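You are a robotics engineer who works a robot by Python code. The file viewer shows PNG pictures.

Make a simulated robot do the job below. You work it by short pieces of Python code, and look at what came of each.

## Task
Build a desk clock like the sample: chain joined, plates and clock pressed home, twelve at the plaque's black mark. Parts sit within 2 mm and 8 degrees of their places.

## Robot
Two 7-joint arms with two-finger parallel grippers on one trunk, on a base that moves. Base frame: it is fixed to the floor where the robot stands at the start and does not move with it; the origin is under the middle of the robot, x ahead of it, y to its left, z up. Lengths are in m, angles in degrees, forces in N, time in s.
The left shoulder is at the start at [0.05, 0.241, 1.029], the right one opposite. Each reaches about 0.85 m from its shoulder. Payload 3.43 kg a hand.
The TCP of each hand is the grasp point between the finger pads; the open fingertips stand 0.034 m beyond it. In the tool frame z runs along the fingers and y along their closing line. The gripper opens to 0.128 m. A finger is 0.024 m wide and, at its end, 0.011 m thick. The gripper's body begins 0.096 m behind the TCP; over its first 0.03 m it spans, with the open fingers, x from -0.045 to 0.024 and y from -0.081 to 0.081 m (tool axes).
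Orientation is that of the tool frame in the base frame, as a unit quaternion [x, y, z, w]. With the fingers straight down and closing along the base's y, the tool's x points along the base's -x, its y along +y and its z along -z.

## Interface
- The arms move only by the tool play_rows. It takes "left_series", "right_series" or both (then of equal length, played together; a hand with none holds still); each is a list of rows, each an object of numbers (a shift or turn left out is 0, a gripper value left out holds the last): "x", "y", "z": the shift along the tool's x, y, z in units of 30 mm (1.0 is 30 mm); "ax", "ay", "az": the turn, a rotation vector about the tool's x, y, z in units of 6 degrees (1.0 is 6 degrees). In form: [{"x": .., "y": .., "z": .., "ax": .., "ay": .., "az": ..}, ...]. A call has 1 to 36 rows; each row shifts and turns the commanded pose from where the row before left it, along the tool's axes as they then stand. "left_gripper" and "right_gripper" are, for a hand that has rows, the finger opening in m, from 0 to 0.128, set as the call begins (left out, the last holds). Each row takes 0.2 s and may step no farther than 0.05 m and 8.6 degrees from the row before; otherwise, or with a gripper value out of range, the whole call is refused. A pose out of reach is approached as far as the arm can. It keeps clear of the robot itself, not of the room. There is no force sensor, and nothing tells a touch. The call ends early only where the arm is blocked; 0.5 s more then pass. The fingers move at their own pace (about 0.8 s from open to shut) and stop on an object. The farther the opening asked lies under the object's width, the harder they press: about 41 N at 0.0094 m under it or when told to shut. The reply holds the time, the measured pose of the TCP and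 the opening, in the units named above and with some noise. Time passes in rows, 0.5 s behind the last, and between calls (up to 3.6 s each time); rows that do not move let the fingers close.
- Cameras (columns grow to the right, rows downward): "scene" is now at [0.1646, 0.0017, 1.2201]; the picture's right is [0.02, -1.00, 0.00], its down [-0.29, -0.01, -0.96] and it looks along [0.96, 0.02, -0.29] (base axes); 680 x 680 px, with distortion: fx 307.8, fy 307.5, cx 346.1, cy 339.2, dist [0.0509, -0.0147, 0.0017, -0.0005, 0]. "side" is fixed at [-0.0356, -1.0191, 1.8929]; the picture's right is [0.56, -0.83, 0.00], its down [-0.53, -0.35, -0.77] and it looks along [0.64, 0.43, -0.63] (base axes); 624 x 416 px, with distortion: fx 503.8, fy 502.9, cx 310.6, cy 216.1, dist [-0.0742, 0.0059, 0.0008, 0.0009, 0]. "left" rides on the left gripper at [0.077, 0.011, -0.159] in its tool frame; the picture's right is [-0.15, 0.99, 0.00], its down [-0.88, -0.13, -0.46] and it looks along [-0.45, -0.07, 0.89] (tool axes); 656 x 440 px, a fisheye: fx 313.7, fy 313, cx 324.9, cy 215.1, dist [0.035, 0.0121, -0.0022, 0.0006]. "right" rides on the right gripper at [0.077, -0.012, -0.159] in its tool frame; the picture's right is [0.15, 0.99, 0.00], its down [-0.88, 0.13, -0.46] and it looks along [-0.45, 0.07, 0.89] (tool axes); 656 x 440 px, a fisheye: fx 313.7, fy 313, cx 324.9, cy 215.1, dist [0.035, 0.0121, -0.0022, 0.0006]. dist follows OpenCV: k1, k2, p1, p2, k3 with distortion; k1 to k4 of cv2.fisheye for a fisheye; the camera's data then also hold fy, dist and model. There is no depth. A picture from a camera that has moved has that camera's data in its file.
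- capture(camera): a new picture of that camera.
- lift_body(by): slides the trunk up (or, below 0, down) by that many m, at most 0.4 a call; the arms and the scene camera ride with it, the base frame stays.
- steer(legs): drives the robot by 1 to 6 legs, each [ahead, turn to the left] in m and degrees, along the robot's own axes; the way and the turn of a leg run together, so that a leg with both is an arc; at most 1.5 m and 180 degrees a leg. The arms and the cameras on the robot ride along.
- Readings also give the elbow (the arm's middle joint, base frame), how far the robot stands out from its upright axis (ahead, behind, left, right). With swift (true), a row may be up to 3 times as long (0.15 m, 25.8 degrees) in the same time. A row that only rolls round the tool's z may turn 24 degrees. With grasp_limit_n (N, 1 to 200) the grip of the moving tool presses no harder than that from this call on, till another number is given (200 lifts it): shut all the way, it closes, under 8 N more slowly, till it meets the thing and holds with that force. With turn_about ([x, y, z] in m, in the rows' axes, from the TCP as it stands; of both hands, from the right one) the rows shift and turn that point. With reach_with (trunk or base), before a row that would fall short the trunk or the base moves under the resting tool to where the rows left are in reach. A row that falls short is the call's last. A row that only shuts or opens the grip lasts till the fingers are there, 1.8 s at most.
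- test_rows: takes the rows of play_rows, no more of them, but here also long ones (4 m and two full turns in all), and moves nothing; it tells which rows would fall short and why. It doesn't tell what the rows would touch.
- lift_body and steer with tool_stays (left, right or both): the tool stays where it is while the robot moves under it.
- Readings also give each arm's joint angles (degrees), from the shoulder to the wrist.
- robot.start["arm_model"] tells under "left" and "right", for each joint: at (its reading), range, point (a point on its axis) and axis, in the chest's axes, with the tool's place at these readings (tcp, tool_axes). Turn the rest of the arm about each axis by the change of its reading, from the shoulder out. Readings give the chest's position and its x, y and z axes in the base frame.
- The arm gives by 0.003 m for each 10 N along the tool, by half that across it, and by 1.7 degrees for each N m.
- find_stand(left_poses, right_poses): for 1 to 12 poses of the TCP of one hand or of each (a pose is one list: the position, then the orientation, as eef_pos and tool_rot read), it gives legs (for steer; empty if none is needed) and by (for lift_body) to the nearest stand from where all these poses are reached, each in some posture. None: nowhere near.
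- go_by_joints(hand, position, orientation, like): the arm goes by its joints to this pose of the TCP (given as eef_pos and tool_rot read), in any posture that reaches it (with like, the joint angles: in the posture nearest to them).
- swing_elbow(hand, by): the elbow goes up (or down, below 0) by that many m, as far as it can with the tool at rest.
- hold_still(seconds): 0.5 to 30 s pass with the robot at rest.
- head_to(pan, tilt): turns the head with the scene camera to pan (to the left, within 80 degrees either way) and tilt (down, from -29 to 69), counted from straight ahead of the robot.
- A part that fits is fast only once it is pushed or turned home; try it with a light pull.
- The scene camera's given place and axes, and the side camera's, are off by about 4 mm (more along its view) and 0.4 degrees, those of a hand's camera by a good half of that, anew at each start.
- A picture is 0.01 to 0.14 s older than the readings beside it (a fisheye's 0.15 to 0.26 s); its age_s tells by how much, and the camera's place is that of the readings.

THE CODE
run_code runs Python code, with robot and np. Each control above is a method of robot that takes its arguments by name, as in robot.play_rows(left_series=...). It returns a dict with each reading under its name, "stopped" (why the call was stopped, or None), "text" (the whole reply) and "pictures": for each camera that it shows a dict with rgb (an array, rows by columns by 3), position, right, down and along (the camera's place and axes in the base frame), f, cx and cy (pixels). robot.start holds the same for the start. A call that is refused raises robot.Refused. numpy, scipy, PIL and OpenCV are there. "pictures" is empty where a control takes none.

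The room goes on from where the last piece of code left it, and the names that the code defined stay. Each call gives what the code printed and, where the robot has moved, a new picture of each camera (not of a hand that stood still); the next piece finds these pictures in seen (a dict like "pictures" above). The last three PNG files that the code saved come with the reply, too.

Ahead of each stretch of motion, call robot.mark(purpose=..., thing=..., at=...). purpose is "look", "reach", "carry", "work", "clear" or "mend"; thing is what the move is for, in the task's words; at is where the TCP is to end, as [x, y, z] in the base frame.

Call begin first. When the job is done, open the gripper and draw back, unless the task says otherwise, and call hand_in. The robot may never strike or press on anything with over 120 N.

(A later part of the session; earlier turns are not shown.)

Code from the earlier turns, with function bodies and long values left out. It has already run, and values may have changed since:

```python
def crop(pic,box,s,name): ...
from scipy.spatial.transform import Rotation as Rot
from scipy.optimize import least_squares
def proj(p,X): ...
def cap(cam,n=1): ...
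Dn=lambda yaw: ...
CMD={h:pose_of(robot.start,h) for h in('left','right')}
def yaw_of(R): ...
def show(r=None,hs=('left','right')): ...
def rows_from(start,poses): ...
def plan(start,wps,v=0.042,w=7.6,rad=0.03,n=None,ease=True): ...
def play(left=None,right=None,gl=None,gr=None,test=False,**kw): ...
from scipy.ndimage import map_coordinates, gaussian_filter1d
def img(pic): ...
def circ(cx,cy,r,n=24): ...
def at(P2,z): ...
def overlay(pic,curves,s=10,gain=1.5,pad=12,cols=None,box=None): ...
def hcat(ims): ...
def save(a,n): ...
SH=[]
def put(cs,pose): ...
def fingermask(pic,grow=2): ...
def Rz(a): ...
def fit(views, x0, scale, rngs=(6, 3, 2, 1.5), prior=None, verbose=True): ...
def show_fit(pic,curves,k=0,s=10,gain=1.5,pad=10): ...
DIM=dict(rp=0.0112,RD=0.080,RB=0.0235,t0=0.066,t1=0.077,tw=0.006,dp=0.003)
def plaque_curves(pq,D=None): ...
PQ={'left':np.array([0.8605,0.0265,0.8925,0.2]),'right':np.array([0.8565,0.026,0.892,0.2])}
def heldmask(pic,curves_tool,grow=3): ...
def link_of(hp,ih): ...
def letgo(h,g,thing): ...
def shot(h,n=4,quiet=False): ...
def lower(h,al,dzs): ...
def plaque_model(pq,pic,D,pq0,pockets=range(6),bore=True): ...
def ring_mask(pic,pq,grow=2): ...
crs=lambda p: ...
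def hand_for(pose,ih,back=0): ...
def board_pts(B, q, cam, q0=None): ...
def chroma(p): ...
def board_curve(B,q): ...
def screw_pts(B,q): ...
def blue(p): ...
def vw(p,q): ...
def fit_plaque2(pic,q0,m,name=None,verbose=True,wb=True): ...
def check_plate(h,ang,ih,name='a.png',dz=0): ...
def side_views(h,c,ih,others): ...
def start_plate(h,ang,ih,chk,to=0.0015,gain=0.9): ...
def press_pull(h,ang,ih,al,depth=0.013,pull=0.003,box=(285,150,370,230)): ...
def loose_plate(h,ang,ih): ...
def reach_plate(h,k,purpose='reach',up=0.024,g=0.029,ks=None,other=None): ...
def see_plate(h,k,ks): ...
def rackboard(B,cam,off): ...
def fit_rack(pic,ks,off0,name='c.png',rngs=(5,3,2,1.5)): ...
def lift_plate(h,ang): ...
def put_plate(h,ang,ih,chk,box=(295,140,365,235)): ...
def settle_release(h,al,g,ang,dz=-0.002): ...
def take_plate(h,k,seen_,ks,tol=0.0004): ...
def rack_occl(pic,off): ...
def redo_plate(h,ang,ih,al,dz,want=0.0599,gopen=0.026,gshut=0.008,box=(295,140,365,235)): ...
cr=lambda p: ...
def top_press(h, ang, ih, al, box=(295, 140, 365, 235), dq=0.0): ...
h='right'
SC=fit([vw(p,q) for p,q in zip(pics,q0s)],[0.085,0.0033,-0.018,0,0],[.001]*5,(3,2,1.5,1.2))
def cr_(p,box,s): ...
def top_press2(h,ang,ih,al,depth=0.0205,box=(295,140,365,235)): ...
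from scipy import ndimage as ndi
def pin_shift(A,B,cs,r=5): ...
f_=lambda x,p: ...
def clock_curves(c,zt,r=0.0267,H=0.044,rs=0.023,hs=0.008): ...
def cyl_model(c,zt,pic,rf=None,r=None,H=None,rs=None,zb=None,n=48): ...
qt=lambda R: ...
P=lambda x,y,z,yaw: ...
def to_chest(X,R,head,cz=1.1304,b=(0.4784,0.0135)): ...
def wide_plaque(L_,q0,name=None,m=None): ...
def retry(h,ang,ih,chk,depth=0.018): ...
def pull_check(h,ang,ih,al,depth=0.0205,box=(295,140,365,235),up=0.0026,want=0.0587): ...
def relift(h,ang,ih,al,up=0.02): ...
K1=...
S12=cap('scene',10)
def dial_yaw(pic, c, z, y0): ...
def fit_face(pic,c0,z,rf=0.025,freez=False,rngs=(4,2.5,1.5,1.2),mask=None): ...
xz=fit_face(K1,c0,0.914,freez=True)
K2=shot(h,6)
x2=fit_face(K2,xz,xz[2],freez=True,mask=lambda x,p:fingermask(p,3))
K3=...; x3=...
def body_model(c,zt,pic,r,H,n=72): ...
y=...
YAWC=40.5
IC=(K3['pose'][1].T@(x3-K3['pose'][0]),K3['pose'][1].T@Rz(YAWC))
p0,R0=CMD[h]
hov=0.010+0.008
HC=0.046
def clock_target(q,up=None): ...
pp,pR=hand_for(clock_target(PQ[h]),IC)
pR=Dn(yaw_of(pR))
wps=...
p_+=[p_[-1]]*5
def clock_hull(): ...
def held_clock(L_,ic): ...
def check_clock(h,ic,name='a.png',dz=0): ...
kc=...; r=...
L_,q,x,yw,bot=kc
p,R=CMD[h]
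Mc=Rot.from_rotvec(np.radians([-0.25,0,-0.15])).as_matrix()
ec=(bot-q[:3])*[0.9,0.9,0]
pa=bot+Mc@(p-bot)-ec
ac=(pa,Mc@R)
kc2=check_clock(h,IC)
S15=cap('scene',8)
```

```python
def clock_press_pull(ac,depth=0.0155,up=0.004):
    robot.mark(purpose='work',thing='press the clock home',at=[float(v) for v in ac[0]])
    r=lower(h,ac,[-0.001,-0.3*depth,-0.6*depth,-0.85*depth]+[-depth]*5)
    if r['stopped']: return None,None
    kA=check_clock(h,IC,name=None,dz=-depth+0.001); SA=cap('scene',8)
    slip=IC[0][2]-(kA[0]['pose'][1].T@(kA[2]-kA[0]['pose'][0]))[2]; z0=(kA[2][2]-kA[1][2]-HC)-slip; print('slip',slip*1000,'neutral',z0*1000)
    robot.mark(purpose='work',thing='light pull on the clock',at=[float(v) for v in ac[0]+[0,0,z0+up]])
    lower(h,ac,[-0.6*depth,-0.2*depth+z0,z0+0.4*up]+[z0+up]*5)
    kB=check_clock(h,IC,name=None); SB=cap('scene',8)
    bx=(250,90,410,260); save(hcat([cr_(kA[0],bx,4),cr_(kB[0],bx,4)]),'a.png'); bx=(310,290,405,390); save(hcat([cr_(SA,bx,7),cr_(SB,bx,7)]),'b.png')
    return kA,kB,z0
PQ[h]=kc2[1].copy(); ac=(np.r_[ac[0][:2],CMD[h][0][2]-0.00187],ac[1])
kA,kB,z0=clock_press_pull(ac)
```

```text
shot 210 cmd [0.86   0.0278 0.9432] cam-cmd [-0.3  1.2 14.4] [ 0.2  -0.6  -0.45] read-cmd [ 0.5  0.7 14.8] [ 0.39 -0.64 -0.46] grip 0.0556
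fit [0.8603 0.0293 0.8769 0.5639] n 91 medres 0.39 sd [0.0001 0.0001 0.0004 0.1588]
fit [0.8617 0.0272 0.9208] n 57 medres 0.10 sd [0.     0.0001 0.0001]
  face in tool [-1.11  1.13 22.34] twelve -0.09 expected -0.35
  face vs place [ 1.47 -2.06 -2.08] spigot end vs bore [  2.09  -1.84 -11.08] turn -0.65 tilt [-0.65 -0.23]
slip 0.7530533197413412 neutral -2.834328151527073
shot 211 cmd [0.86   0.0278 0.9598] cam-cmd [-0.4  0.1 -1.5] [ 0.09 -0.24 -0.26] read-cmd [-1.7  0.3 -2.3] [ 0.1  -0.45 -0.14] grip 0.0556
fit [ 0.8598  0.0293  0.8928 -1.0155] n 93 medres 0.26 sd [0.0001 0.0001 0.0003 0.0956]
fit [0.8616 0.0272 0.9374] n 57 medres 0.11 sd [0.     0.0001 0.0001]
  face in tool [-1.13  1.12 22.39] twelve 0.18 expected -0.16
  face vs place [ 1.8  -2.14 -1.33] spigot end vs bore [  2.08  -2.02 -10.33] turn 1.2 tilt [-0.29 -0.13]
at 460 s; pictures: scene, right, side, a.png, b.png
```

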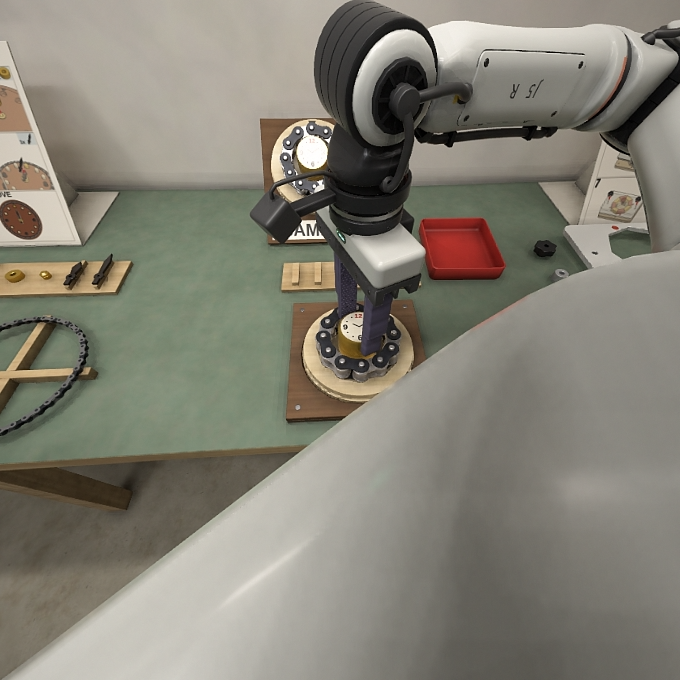

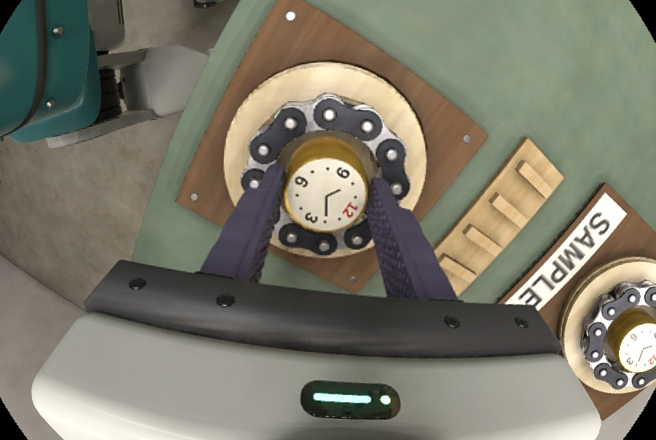

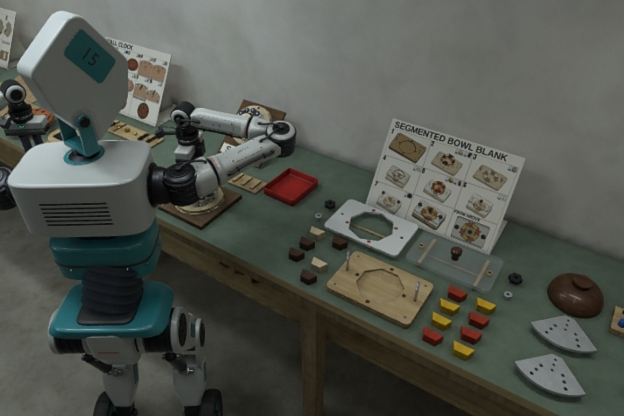

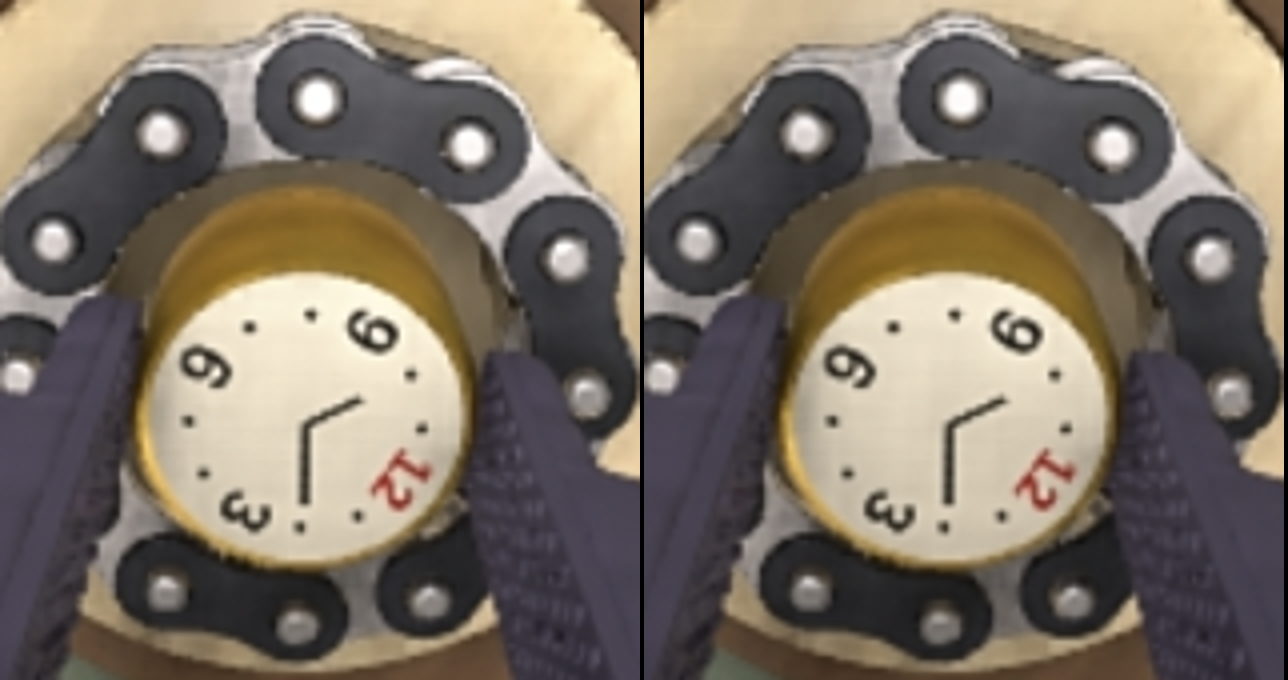

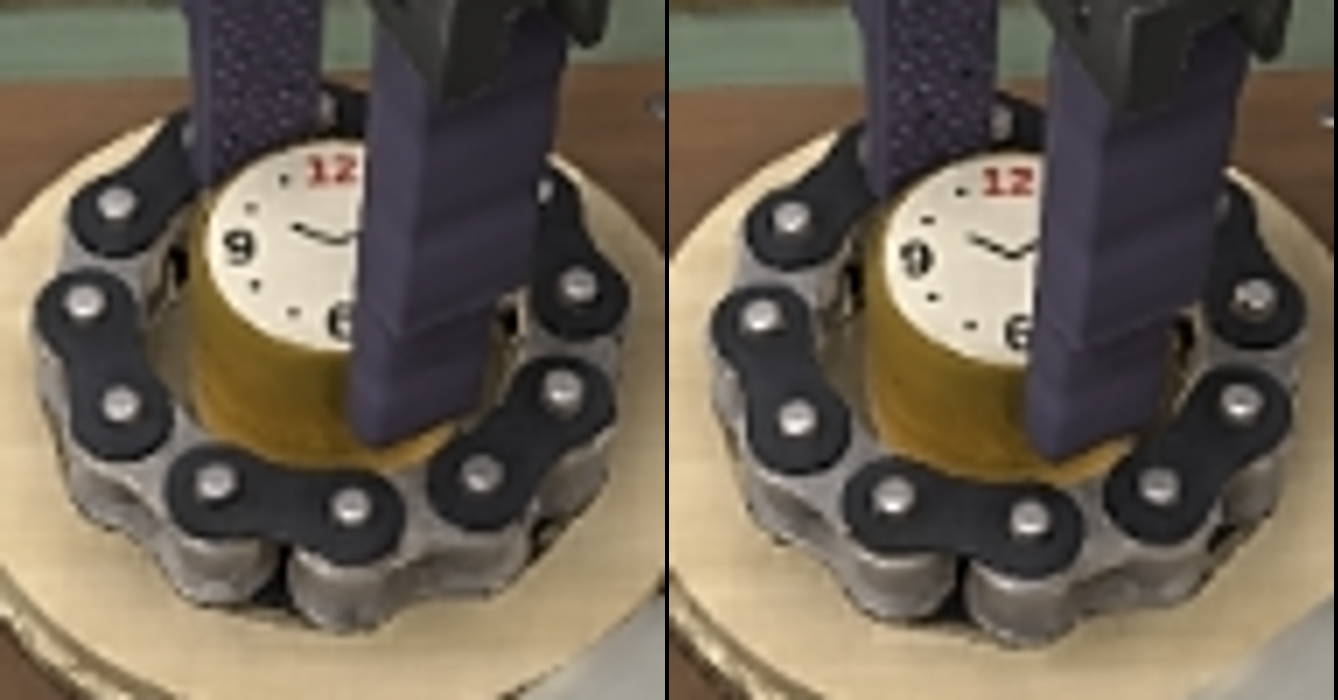

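```python
def refit(kk,up):
    L_,_,x,yw,_=kk; q0=np.array([x[0],x[1],x[2]-up,0.25]); m=heldmask(L_,put(clock_hull(),IC),3)|ring_mask(L_,q0); fm_=fingermask(L_,4)
    vs=[(L_,lambda x,p:plaque_model(x,p,DIM,q0,[],False),lambda x,p:m),(blue(L_),lambda x,p:(*screw_pts(SC,x),-np.ones(64)),lambda x,p:fm_)]
    q=fit(vs,q0,[.001,.001,.001,1],(2.5,2,1.5,1.2),prior=[1,1,1,0.25]); print('  face vs plaque',np.round((x-q[:3])*1000,2),'turn',round(yw-q[3],2)); return q
refit(kc2,0.048)
qA=refit(kA,0.046); imA=show_fit(kA[0],plaque_curves(qA),0,s=3,gain=1)
qB=refit(kB,0.046); save(hcat([imA,show_fit(kB[0],plaque_curves(qB),0,s=3,gain=1)]),'a.png')
print(pin_shift(kA[0],kB[0],[(329,115),(367,126),(290,123),(324,246)]))
crop(kB[0],(545,245,656,400),7,'b.png')
```

```text
fit [0.8616 0.0272 0.8895 0.2558] n 127 medres 0.21 sd [0.0001 0.0001 0.0001 0.036 ]
  face vs plaque [ 0.18  0.04 47.87] turn -0.36
fit [0.8617 0.0267 0.8759 0.344 ] n 128 medres 0.22 sd [0.0001 0.0001 0.0001 0.0452]
  face vs plaque [ 0.01  0.52 44.92] turn -0.43
fit [0.8622 0.0277 0.8919 0.1756] n 105 medres 0.33 sd [0.0001 0.0001 0.0003 0.0794]
  face vs plaque [-0.58 -0.54 45.53] turn 0.01
[array([0., 0.]), array([0., 0.]), array([-0.1,  0. ]), array([-0.1,  0. ])]
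at 460 s; pictures: a.png, b.png
```

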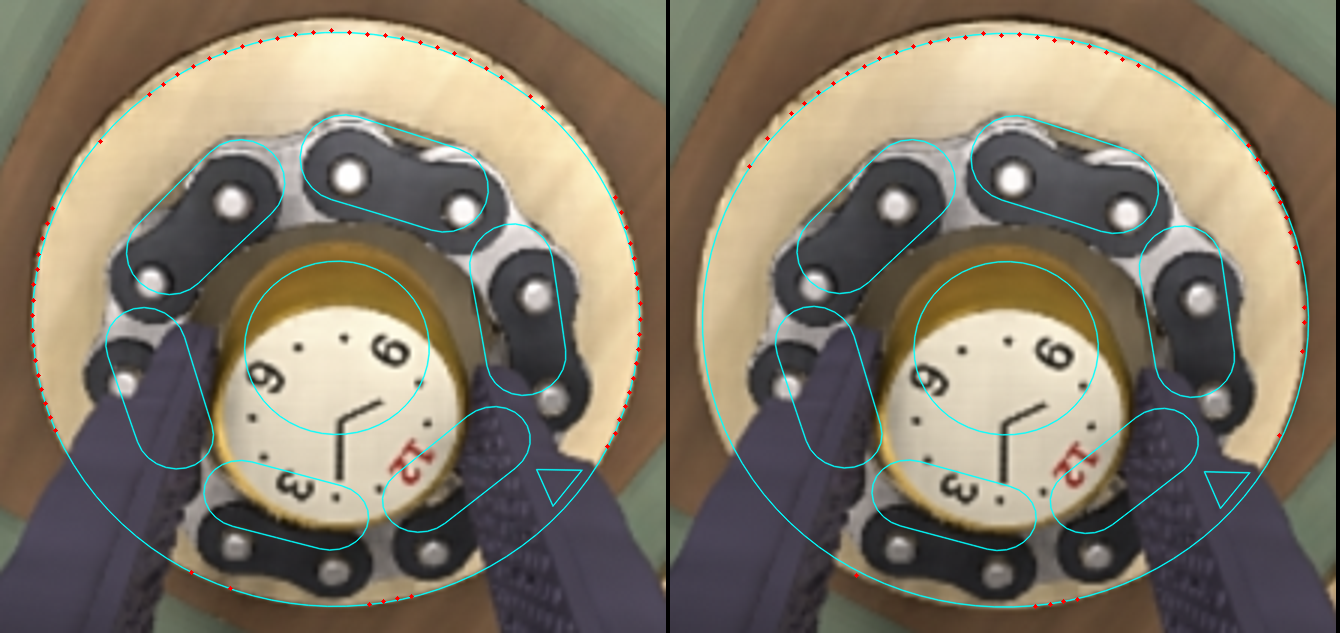

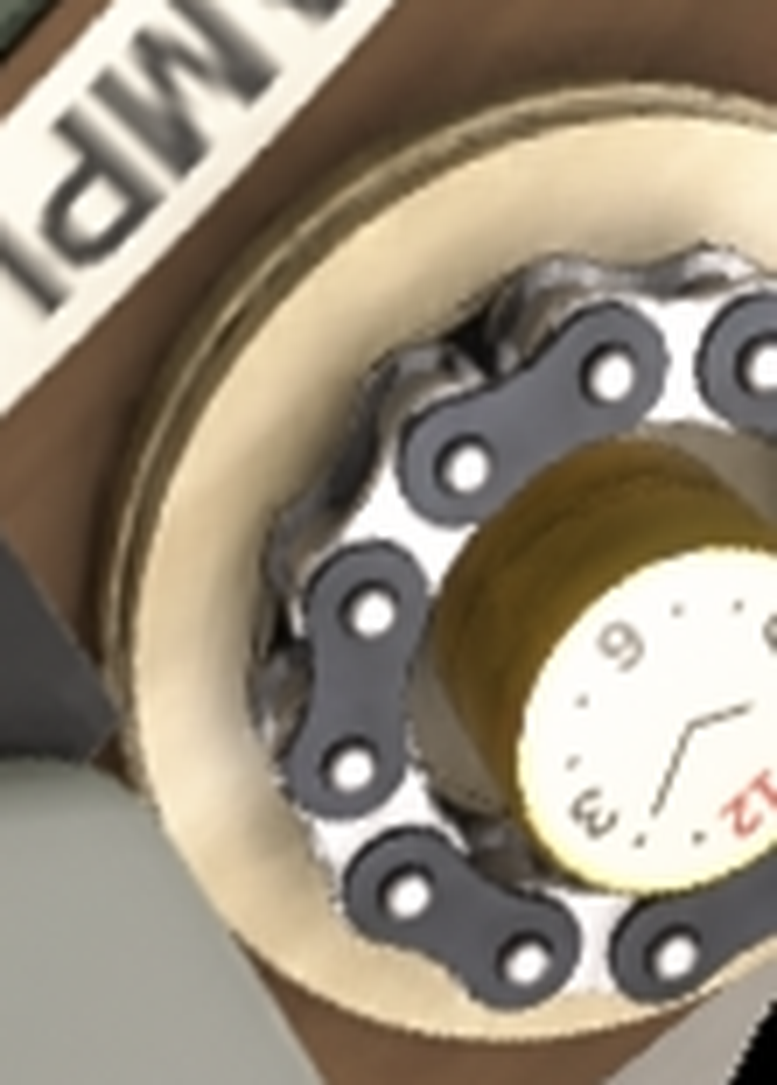

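```python
def sep(L_,q0,m=None):
    m=heldmask(L_,put(clock_hull(),IC),3)|ring_mask(L_,q0) if m is None else m; fm_=fingermask(L_,4) if 'h' in L_ else m
    qr=fit([(L_,lambda x,p:plaque_model(x,p,DIM,q0,[],False),lambda x,p:m)],q0,[.001,.001,.001,1],(2,1.5,1.2),prior=[1,1,1,0.01])
    qs=fit([(blue(L_),lambda x,p:(*screw_pts(SC,x),-np.ones(64)),lambda x,p:fm_)],q0,[.001,.001,.001,1],(4,3,2,1.5,1.2))
    print('  plaque against screws',np.round((qr-qs)[:3]*1000,2)); return qr,qs
for kk,q0 in ((kc,kc[1]),(kc2,kc2[1]),(kA,qA),(kB,np.array([0.8616,0.0270,0.8915,0.25]))): sep(kk[0],q0)
bx=(165,0,500,300); save(hcat([cr_(kA[0],bx,2),cr_(kB[0],bx,2)]),'a.png')
Sx=cap('scene',10); bx=(280,340,400,425); save(hcat([cr_(S15,bx,6),cr_(Sx,bx,6)]),'b.png')
```

```text
fit [0.8617 0.0272 0.8898 0.2511] n 68 medres 0.16 sd [0.0001 0.0001 0.0001 0.0082]
fit [0.8616 0.0267 0.8898 0.182 ] n 64 medres 0.14 sd [0.0001 0.0001 0.0001 0.0275]
  plaque against screws [ 0.11  0.5  -0.03]
fit [0.8616 0.0274 0.8896 0.2558] n 63 medres 0.14 sd [0.0001 0.     0.0001 0.0071]
fit [0.8617 0.0269 0.8891 0.2493] n 64 medres 0.14 sd [0.0001 0.0001 0.0001 0.0234]
  plaque against screws [-0.11  0.53  0.45]
fit [0.8617 0.0269 0.876  0.344 ] n 62 medres 0.15 sd [0.0001 0.0001 0.0001 0.0074]
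fit [0.8618 0.0265 0.8757 0.3337] n 63 medres 0.15 sd [0.0001 0.0001 0.0001 0.0264]
  plaque against screws [-0.1   0.44  0.29]
fit [0.8611 0.0267 0.8926 0.25  ] n 62 medres 0.14 sd [0.     0.     0.0001 0.0071]
fit [0.8623 0.0278 0.8918 0.1796] n 62 medres 0.15 sd [0.0001 0.0001 0.0001 0.0269]
  plaque against screws [-1.16 -1.14  0.86]
at 460 s; pictures: a.png, b.png
```

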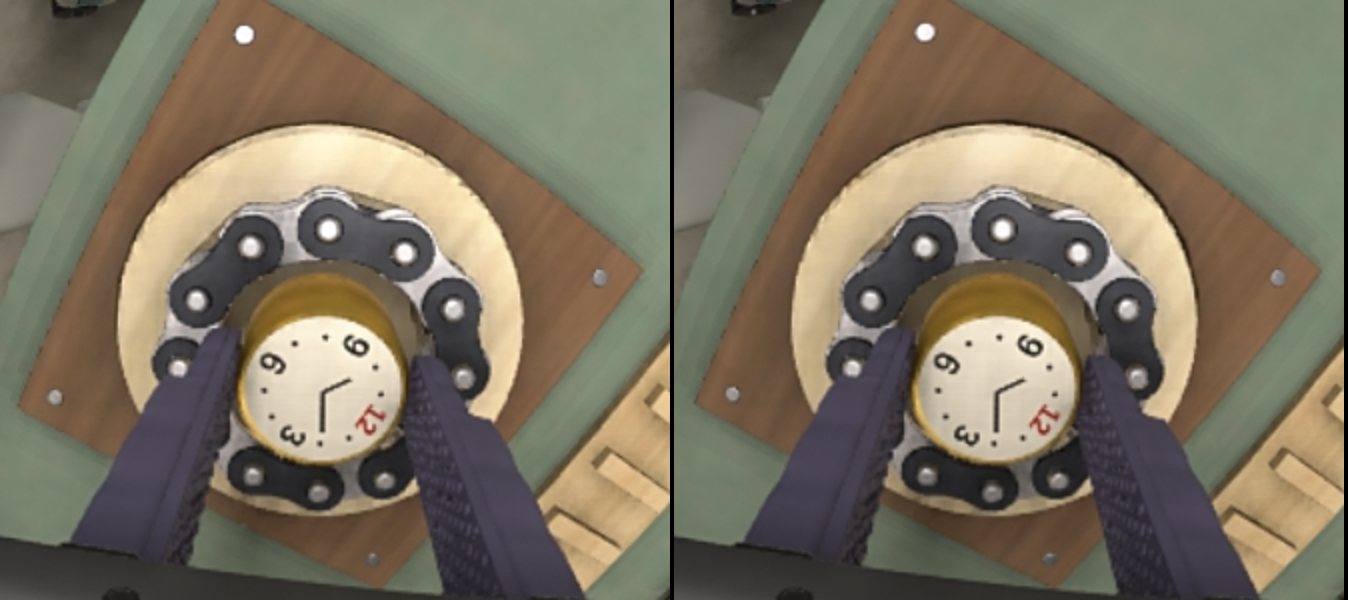

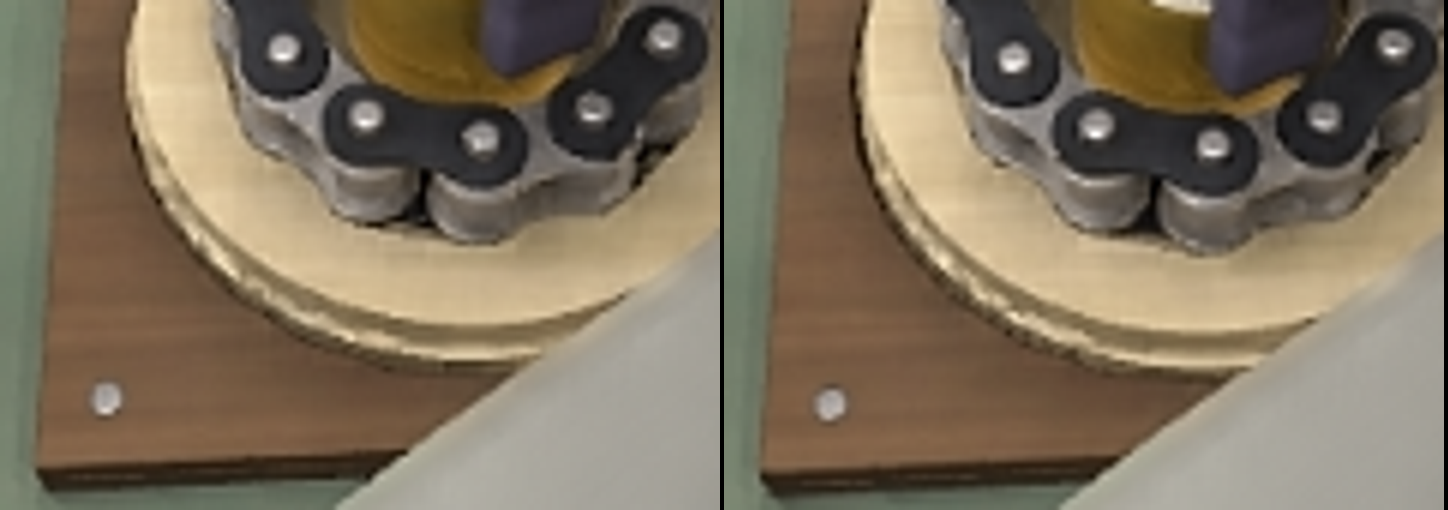

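```python
def sm_pose(x): 
    R=Rot.from_rotvec([0,np.radians(x[3]),0]).as_matrix()@Rot.from_rotvec([np.radians(x[4]),0,0]).as_matrix(); return np.array(x[:3]),R
def ring3(ps,r,z,n=72):
    c2,m2=circ(0,0,r,n); return at(c2,z)@ps[1].T+ps[0],np.c_[at(m2,0)@ps[1].T,np.tile(ps[1][:,2],(n,1))]
cands=[208,209,211,188,197,180]
ims=[]
for tilt in (-40,):
    x0=[1.179+0.0437*np.sin(np.radians(-tilt)),0.086,1.008-0.0437*np.cos(np.radians(tilt)),tilt,0]
    for k in (208,188):
        ps=sm_pose(x0); ims.append(overlay(SH[k],[ring3(ps,0.079,0)[0],ring3(ps,0.025,0.0437)[0]],4,1.0))
    ims.append(overlay(S12,[ring3(ps,0.079,0)[0],ring3(ps,0.025,0.0437)[0]],5,1.0))
save(hcat(ims),'a.png'); print(DIM)
```

```text
{'rp': np.float64(0.010515552439028268), 'RD': np.float64(0.0790968847486198), 'RB': np.float64(0.023548198799228627), 't0': np.float64(0.06454161629670647), 't1': np.float64(0.07564800170661405), 'tw': np.float64(0.006642693883800125), 'dp': np.float64(0.00335726263919497), 'rn': np.float64(0.010523145776135454), 'rr': 0.0107}
at 460 s; pictures: a.png
```

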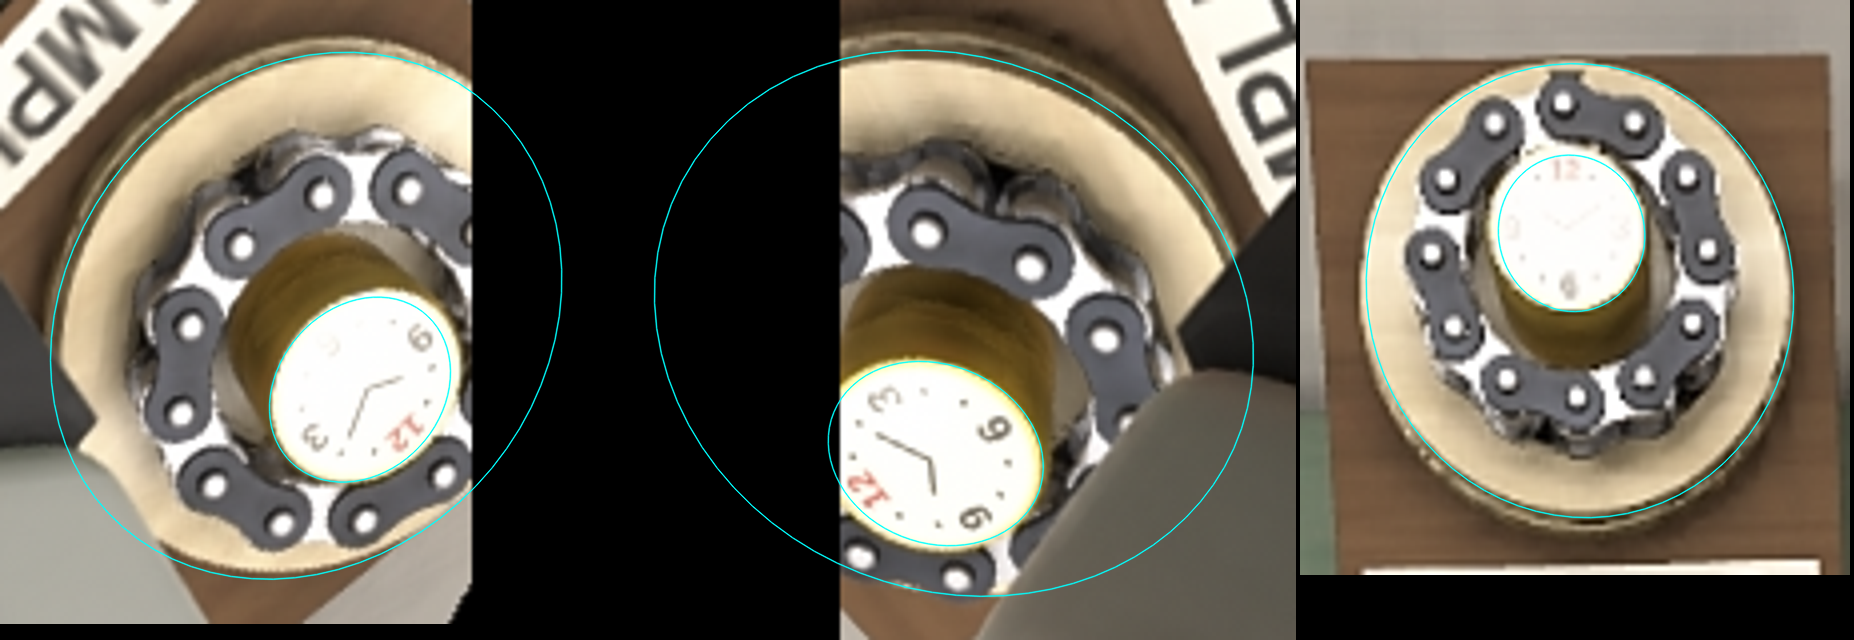

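```python
def blob(pic,uv,r=4,dark=False):
    g=img(pic)[...,2].astype(float); uv=np.array(uv,float)
    for it in range(6):
        u0,v0=np.round(uv).astype(int); 
        if u0-r<0 or v0-r<0 or u0+r>=g.shape[1] or v0+r>=g.shape[0]: return None
        w=g[v0-r:v0+r+1,u0-r:u0+r+1]; yy,xx=np.mgrid[v0-r:v0+r+1,u0-r:u0+r+1]; ins=(xx-uv[0])**2+(yy-uv[1])**2<=(r+.3)**2
        lo,hi=w[ins].min(),w[ins].max(); w=np.clip(w-(lo+0.6*(hi-lo)),0,None)*ins
        uv=np.array([(w*xx).sum(),(w*yy).sum()])/w.sum()
    return uv
def pins3(ps,ks,z=0): return np.array([[0.04907*np.cos(np.radians(30*k)),0.04907*np.sin(np.radians(30*k)),z] for k in ks])@ps[1].T+ps[0]
def pose7(x): return np.array(x[:3]),Rot.from_euler('yxz',[x[3],x[4],0],degrees=True).as_matrix()@Rz(x[5])
def dial_height(pic,x0,ks,rf0=0.0255,mask=None,r=4):
    x=np.array(x0,float)
    for it in range(3):
        ob=[(k,blob(pic,proj(pic,pins3(pose7(x),[k]))[0],r)) for k in ks]; ob=[o for o in ob if o[1] is not None]
        f=lambda y:np.r_[(proj(pic,pins3(pose7(y),[o[0] for o in ob]))-np.array([o[1] for o in ob])).ravel(),(y[3:5]-x0[3:5])*0.5]
        s=least_squares(f,x,x_scale=[.001]*3+[1]*3,loss='soft_l1',f_scale=0.3); x=s.x
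    ps=pose7(x); y=fit([(dict(pic,ch=2),lambda y,p:(*ring3(ps,y[1],y[0]),-np.ones(72)),mask)],[0.0165,rf0],[.001]*2,(2.5,1.5,1.2),verbose=False)
    print('pose',np.round(x,4),'res',np.round(np.median(abs(s.fun)),2),'dial above pin tips %.2f, radius %.2f'%tuple(y*1000))
    return overlay(pic,[ring3(ps,y[1],y[0])[0],pins3(ps,range(12))],4,1.0)
n_=np.array([-np.sin(np.radians(40)),0,np.cos(np.radians(40))]); c_=np.array([1.179,0.086,1.008])-0.0155*n_
ims=[dial_height(SH[208],[*(c_+[0.002,-0.0015,-0.001]),-40,0,0],[1,2,3,4,5,6,7],r=5),dial_height(SH[188],[*(c_+[0.003,-0.001,-0.002]),-40,0,0],[6,7,8,9,1],r=5),dial_height(S12,[*(c_+[0.0,0.002,0.0]),-40,0,0],range(12),r=2)]
ims.append(dial_height(kA[0],[qA[0],qA[1],qA[2]+0.0285,0,0,0.3],[1,2,3,4,5,6,7,9,10,11],mask=lambda x,p:fingermask(p,3),r=5))
save(hcat(ims),'a.png')
```

```text
pose [  1.1989   0.0878   0.9931 -40.0042   0.007    0.1137] res 0.01 dial above pin tips 15.46, radius 26.69
pose [  1.1969   0.0893   0.9943 -39.9743   0.0361   0.2626] res 0.01 dial above pin tips 15.42, radius 26.53
pose [  1.1962   0.088    0.9946 -39.8321   0.1268  -0.022 ] res 0.07 dial above pin tips 15.62, radius 26.74
pose [0.8618 0.0273 0.9025 0.3468 0.2724 0.2362] res 0.18 dial above pin tips 17.96, radius 25.11
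at 460 s; pictures: a.png
```

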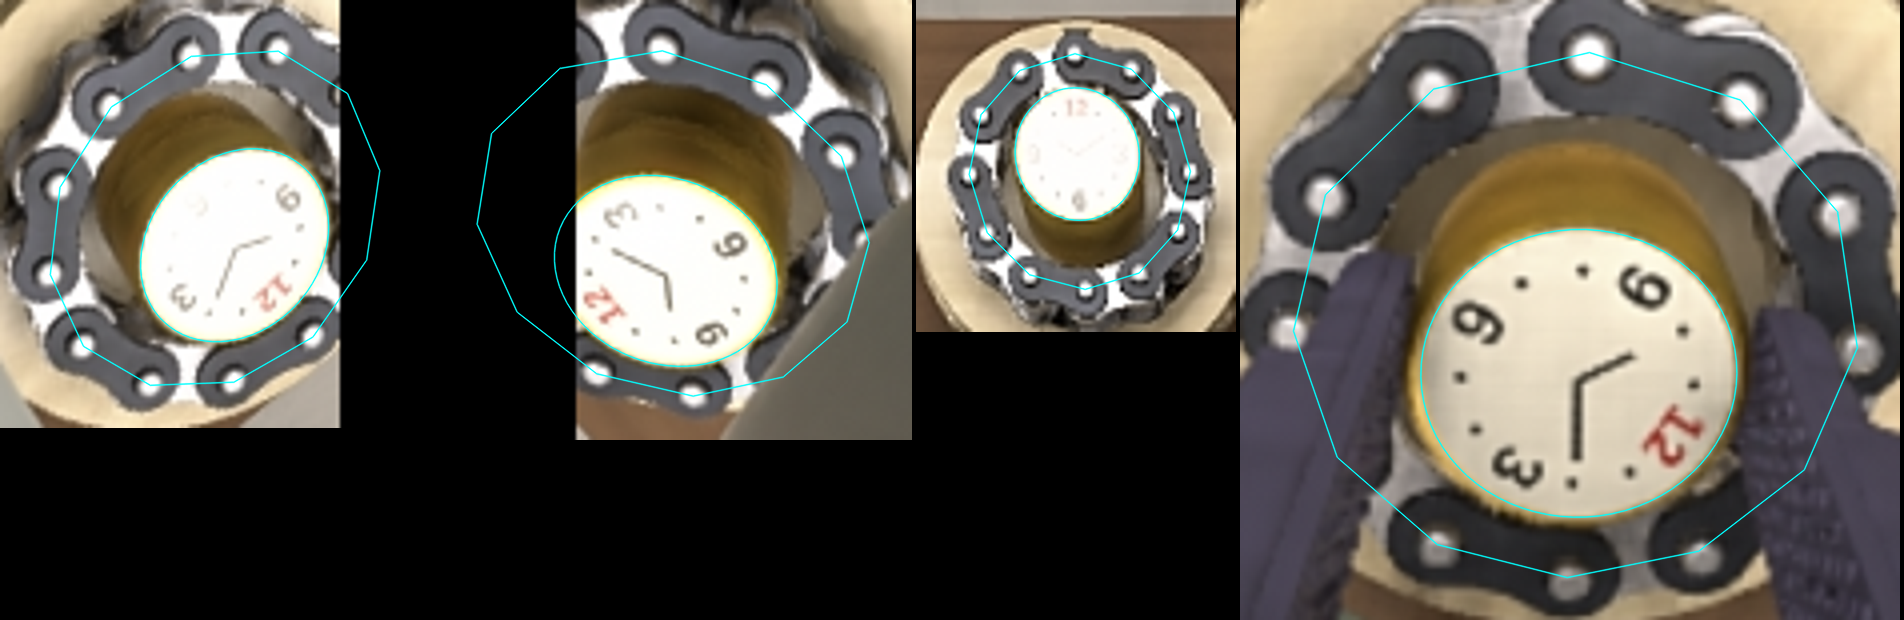

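```python
def dots_height(pic,ps,ks=(1,2,4,5,7,8,10,11),z0=0.0165):
    g=img(pic)[...,2].astype(float); best=[]
    for z in np.arange(z0-0.004,z0+0.004,0.0001):
        P_=np.array([[0.01845*np.cos(np.radians(30*k)),0.01845*np.sin(np.radians(30*k)),z] for k in ks])@ps[1].T+ps[0]; uv=proj(pic,P_)
        best.append((map_coordinates(ndi.gaussian_filter(g,0.7),[uv[:,1],uv[:,0]],order=3).mean(),z))
    return min(best)[1]*1000
for k,x in ((208,[1.1989,0.0878,0.9931,-40.0042,0.007,0.1137]),(188,[1.1969,0.0893,0.9943,-39.9743,0.0361,0.2626])):
    print(k,'sample dots above pin tips',dots_height(SH[k],pose7(x)))
    ps=pose7(x); m=np.zeros((440,656),np.uint8)
    y=fit([(SH[k],lambda y,p:(*ring3(ps,DIM['RD'],y[0]),np.ones(72)),None)],[-0.0285],[.001],(1.5,1.2)); 
    ims=[]
    y=fit([(SH[k],lambda y,p:(*ring3(ps,DIM['RD'],y[0]),-np.ones(72)),None)],[-0.0285],[.001],(1.5,1.2))
    save(show_fit(SH[k],[ring3(ps,DIM['RD'],y[0])[0]],0,5,1.0),'a.png' if k==208 else 'b.png')
print('mine: dots above plaque',dots_height(kA[0],(qA[:3],Rz(-0.1)),z0=0.045))
```

```text
208 sample dots above pin tips 15.89999999999998
fit [-0.0224] n 22 medres 0.37 sd [0.0009]
fit [-0.0293] n 42 medres 0.22 sd [0.0003]
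188 sample dots above pin tips 15.89999999999998
fit [-0.0282] n 3 medres 0.04 sd [0.0001]
fit [-0.0293] n 24 medres 0.14 sd [0.0002]
mine: dots above plaque 44.10000000000009
at 460 s; pictures: a.png, b.png
```

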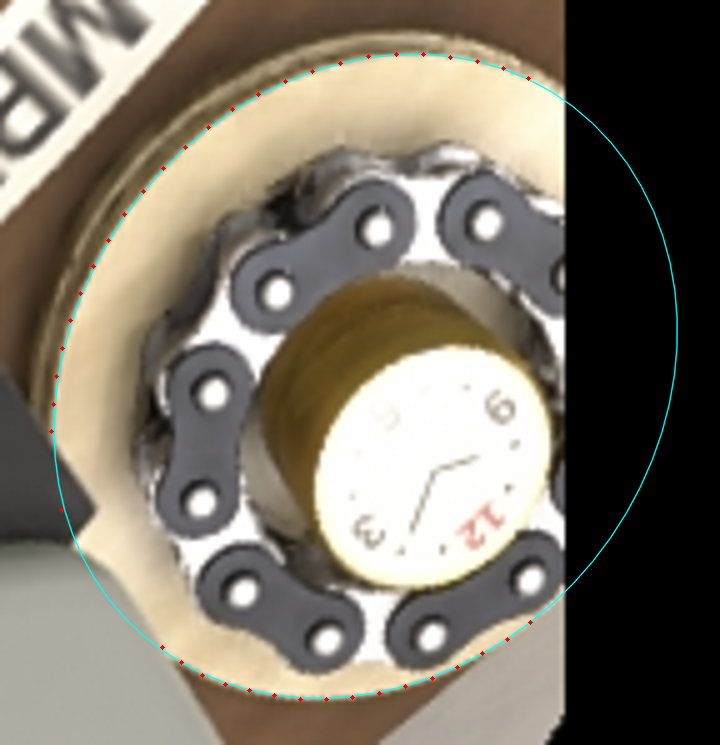

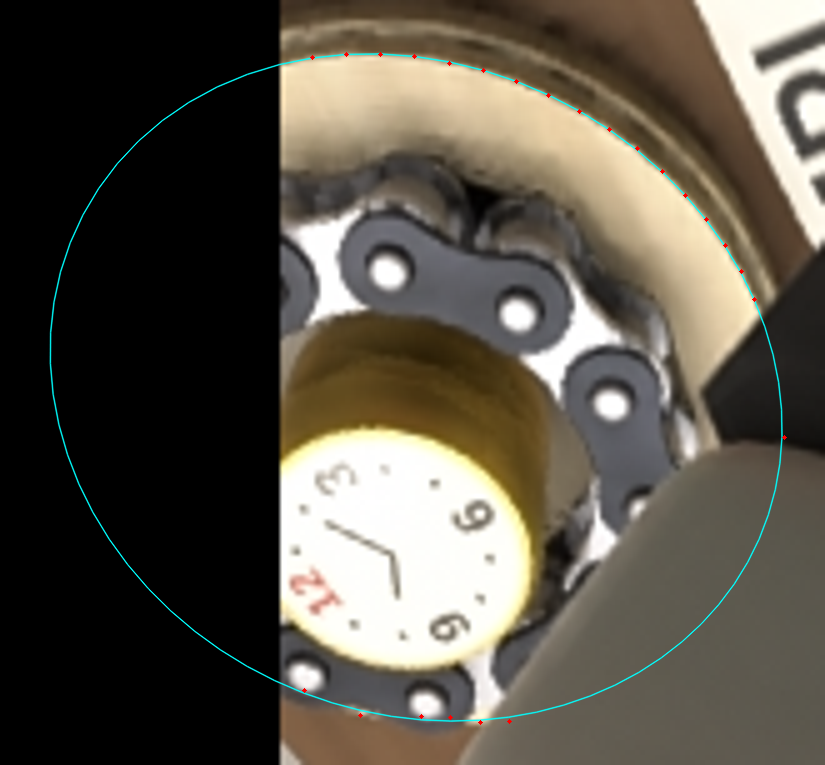

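```python
p,R=CMD[h]; pe=np.array([p[0]+0.001,p[1]+0.0014,0.9558])
robot.mark(purpose='work',thing='set the clock and plaque down after the pull',at=[float(v) for v in pe])
play(right=[(np.r_[pe[:2],z],R) for z in (p[2],0.958,pe[2],pe[2])])
r=letgo(h,0.072,'clock'); 
KE=shot(h,8); 
q0=np.array([0.862,0.0278,0.890,0.25]); qr,qs=sep(KE,q0)
x=fit_face(KE,qr,qr[2]+0.045,freez=True,mask=lambda x,p:fingermask(p,3)); print('face vs plaque',(x-qr[:3])*1000,dial_yaw(KE,x,x[2],0)[0])
crop(KE,(215,50,440,275),4.5,'a.png')
```

```text
shot 212 cmd [0.861  0.0292 0.9558] cam-cmd [-0.8 -1.1  0. ] [ 0.24 -0.12 -0.32] read-cmd [-0.1 -1.1  0.8] [ 0.28 -0.16 -0.3 ] grip 0.0715
fit [0.862  0.0295 0.8905 0.25  ] n 60 medres 0.17 sd [0.0001 0.0001 0.0001 0.0083]
fit [0.8618 0.0291 0.8901 0.2075] n 61 medres 0.13 sd [0.0001 0.0001 0.0001 0.0225]
  plaque against screws [0.2  0.38 0.34]
fit [0.8621 0.0297 0.9354] n 67 medres 0.10 sd [0.     0.     0.0001]
face vs plaque [ 0.1101  0.2648 44.9588] -0.04744688849867984
at 461 s; pictures: scene, right, side, a.png
```

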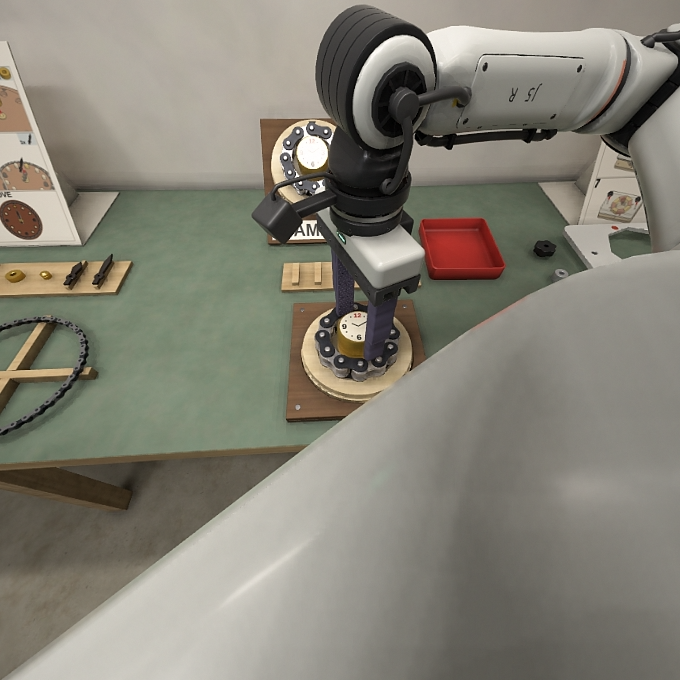

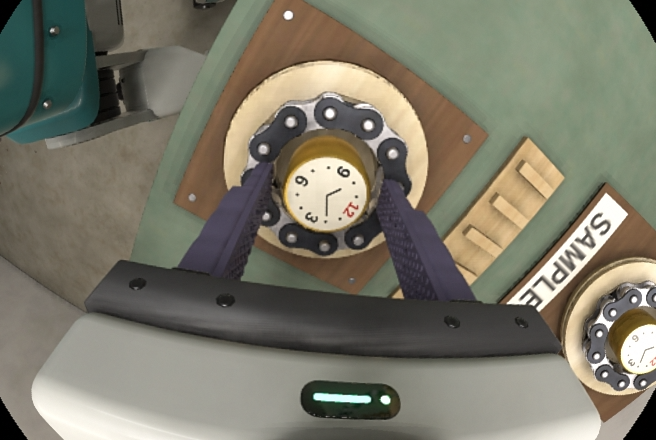

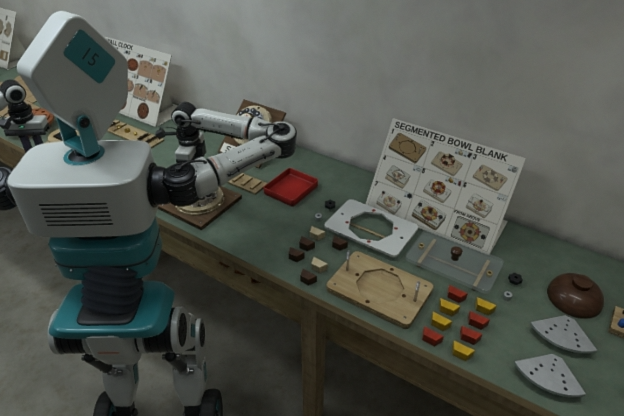

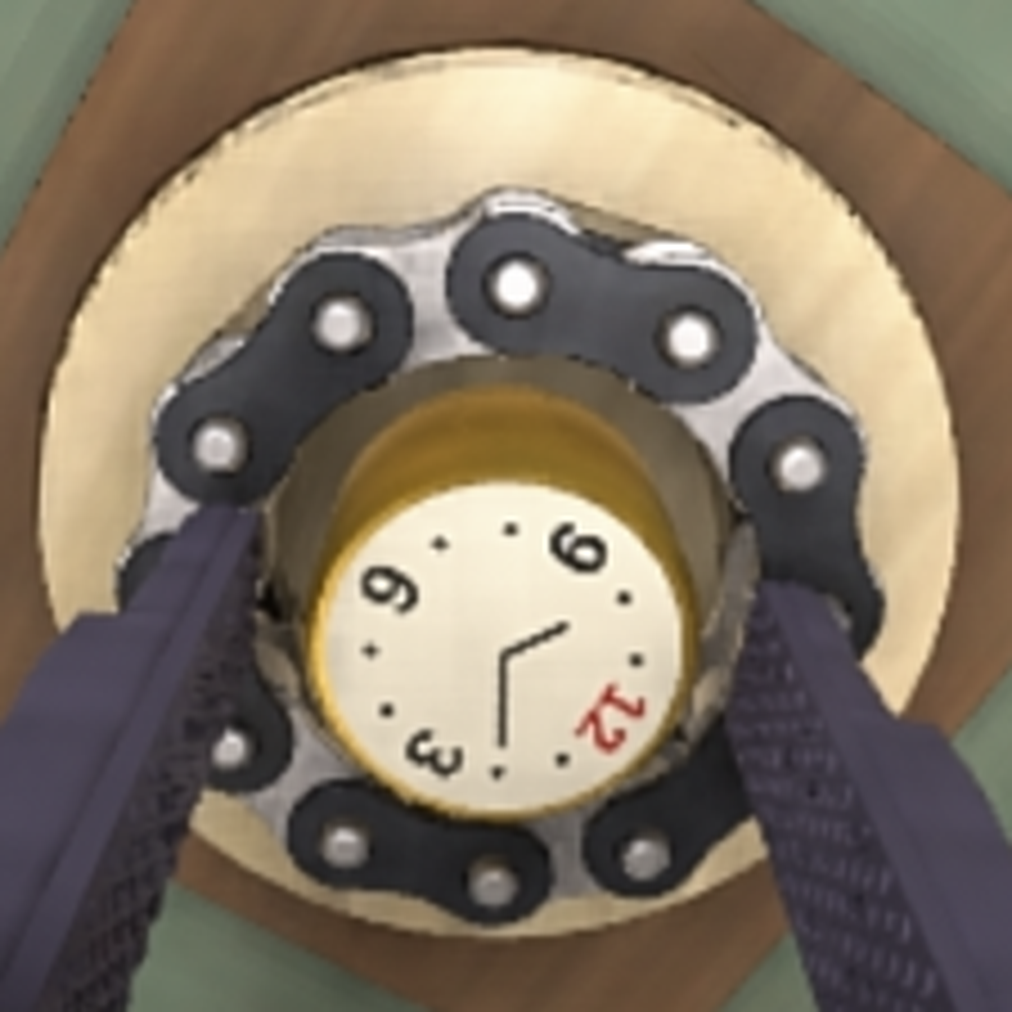

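```python
p,R=CMD[h]; pe=np.array([0.893,-0.035,1.10])
p_=plan(CMD[h],[(p+[0,0,0.06],R),(pe,R)],rad=0.03,v=0.04); p_+=[p_[-1]]*2
r=robot.test_rows(right_series=rows_from(CMD[h],p_)); print(len(p_),r['text'])
if 'every row is in reach' in r['text']:
    robot.mark(purpose='clear',thing='desk clock',at=[float(v) for v in pe])
    play(right=p_,gr=0.10); show()
    KF=shot(h,10); SF=cap('scene',12)
    u,v=np.round(proj(KF,np.array([0.862,0.028,0.905]))).astype(int); crop(KF,(u-85,v-85,u+85,v+85),6,'a.png')
    save(hcat([cr_(SF,(297,290,417,410),7),cr_(SF,(262,110,367,230),7)]),'b.png')
```

```text
8 every row is in reach
t 463.1 stopped None base [0.4775, 0.0175, 35.7] chest [0.4782, 0.0163, 1.1294] out [0.428, 0.28, 0.583, 0.58]
left [0.6087 0.4908 1.0173] yaw 35.64 err mm [ 5.1 -4.4 -2.7] deg [-0.14  0.07  0.24] grip 0.0243 [107.9, 67.6, -86.6, 115.3, 105.1, -104.8, 50.0]
right [ 0.8925 -0.0349  1.1012] yaw -65.92 err mm [-0.5  0.1  1.2] deg [ 0.19 -0.1  -0.3 ] grip 0.0994 [120.8, 65.9, -80.3, 121.4, -57.3, 114.2, -14.8]
shot 213 cmd [ 0.893 -0.035  1.1  ] cam-cmd [-1.1 -0.6  0.4] [ 0.12  0.06 -0.33] read-cmd [-0.5  0.1  1.2] [ 0.19 -0.1  -0.3 ] grip 0.0994
at 463 s; pictures: scene, right, side, a.png, b.png
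```

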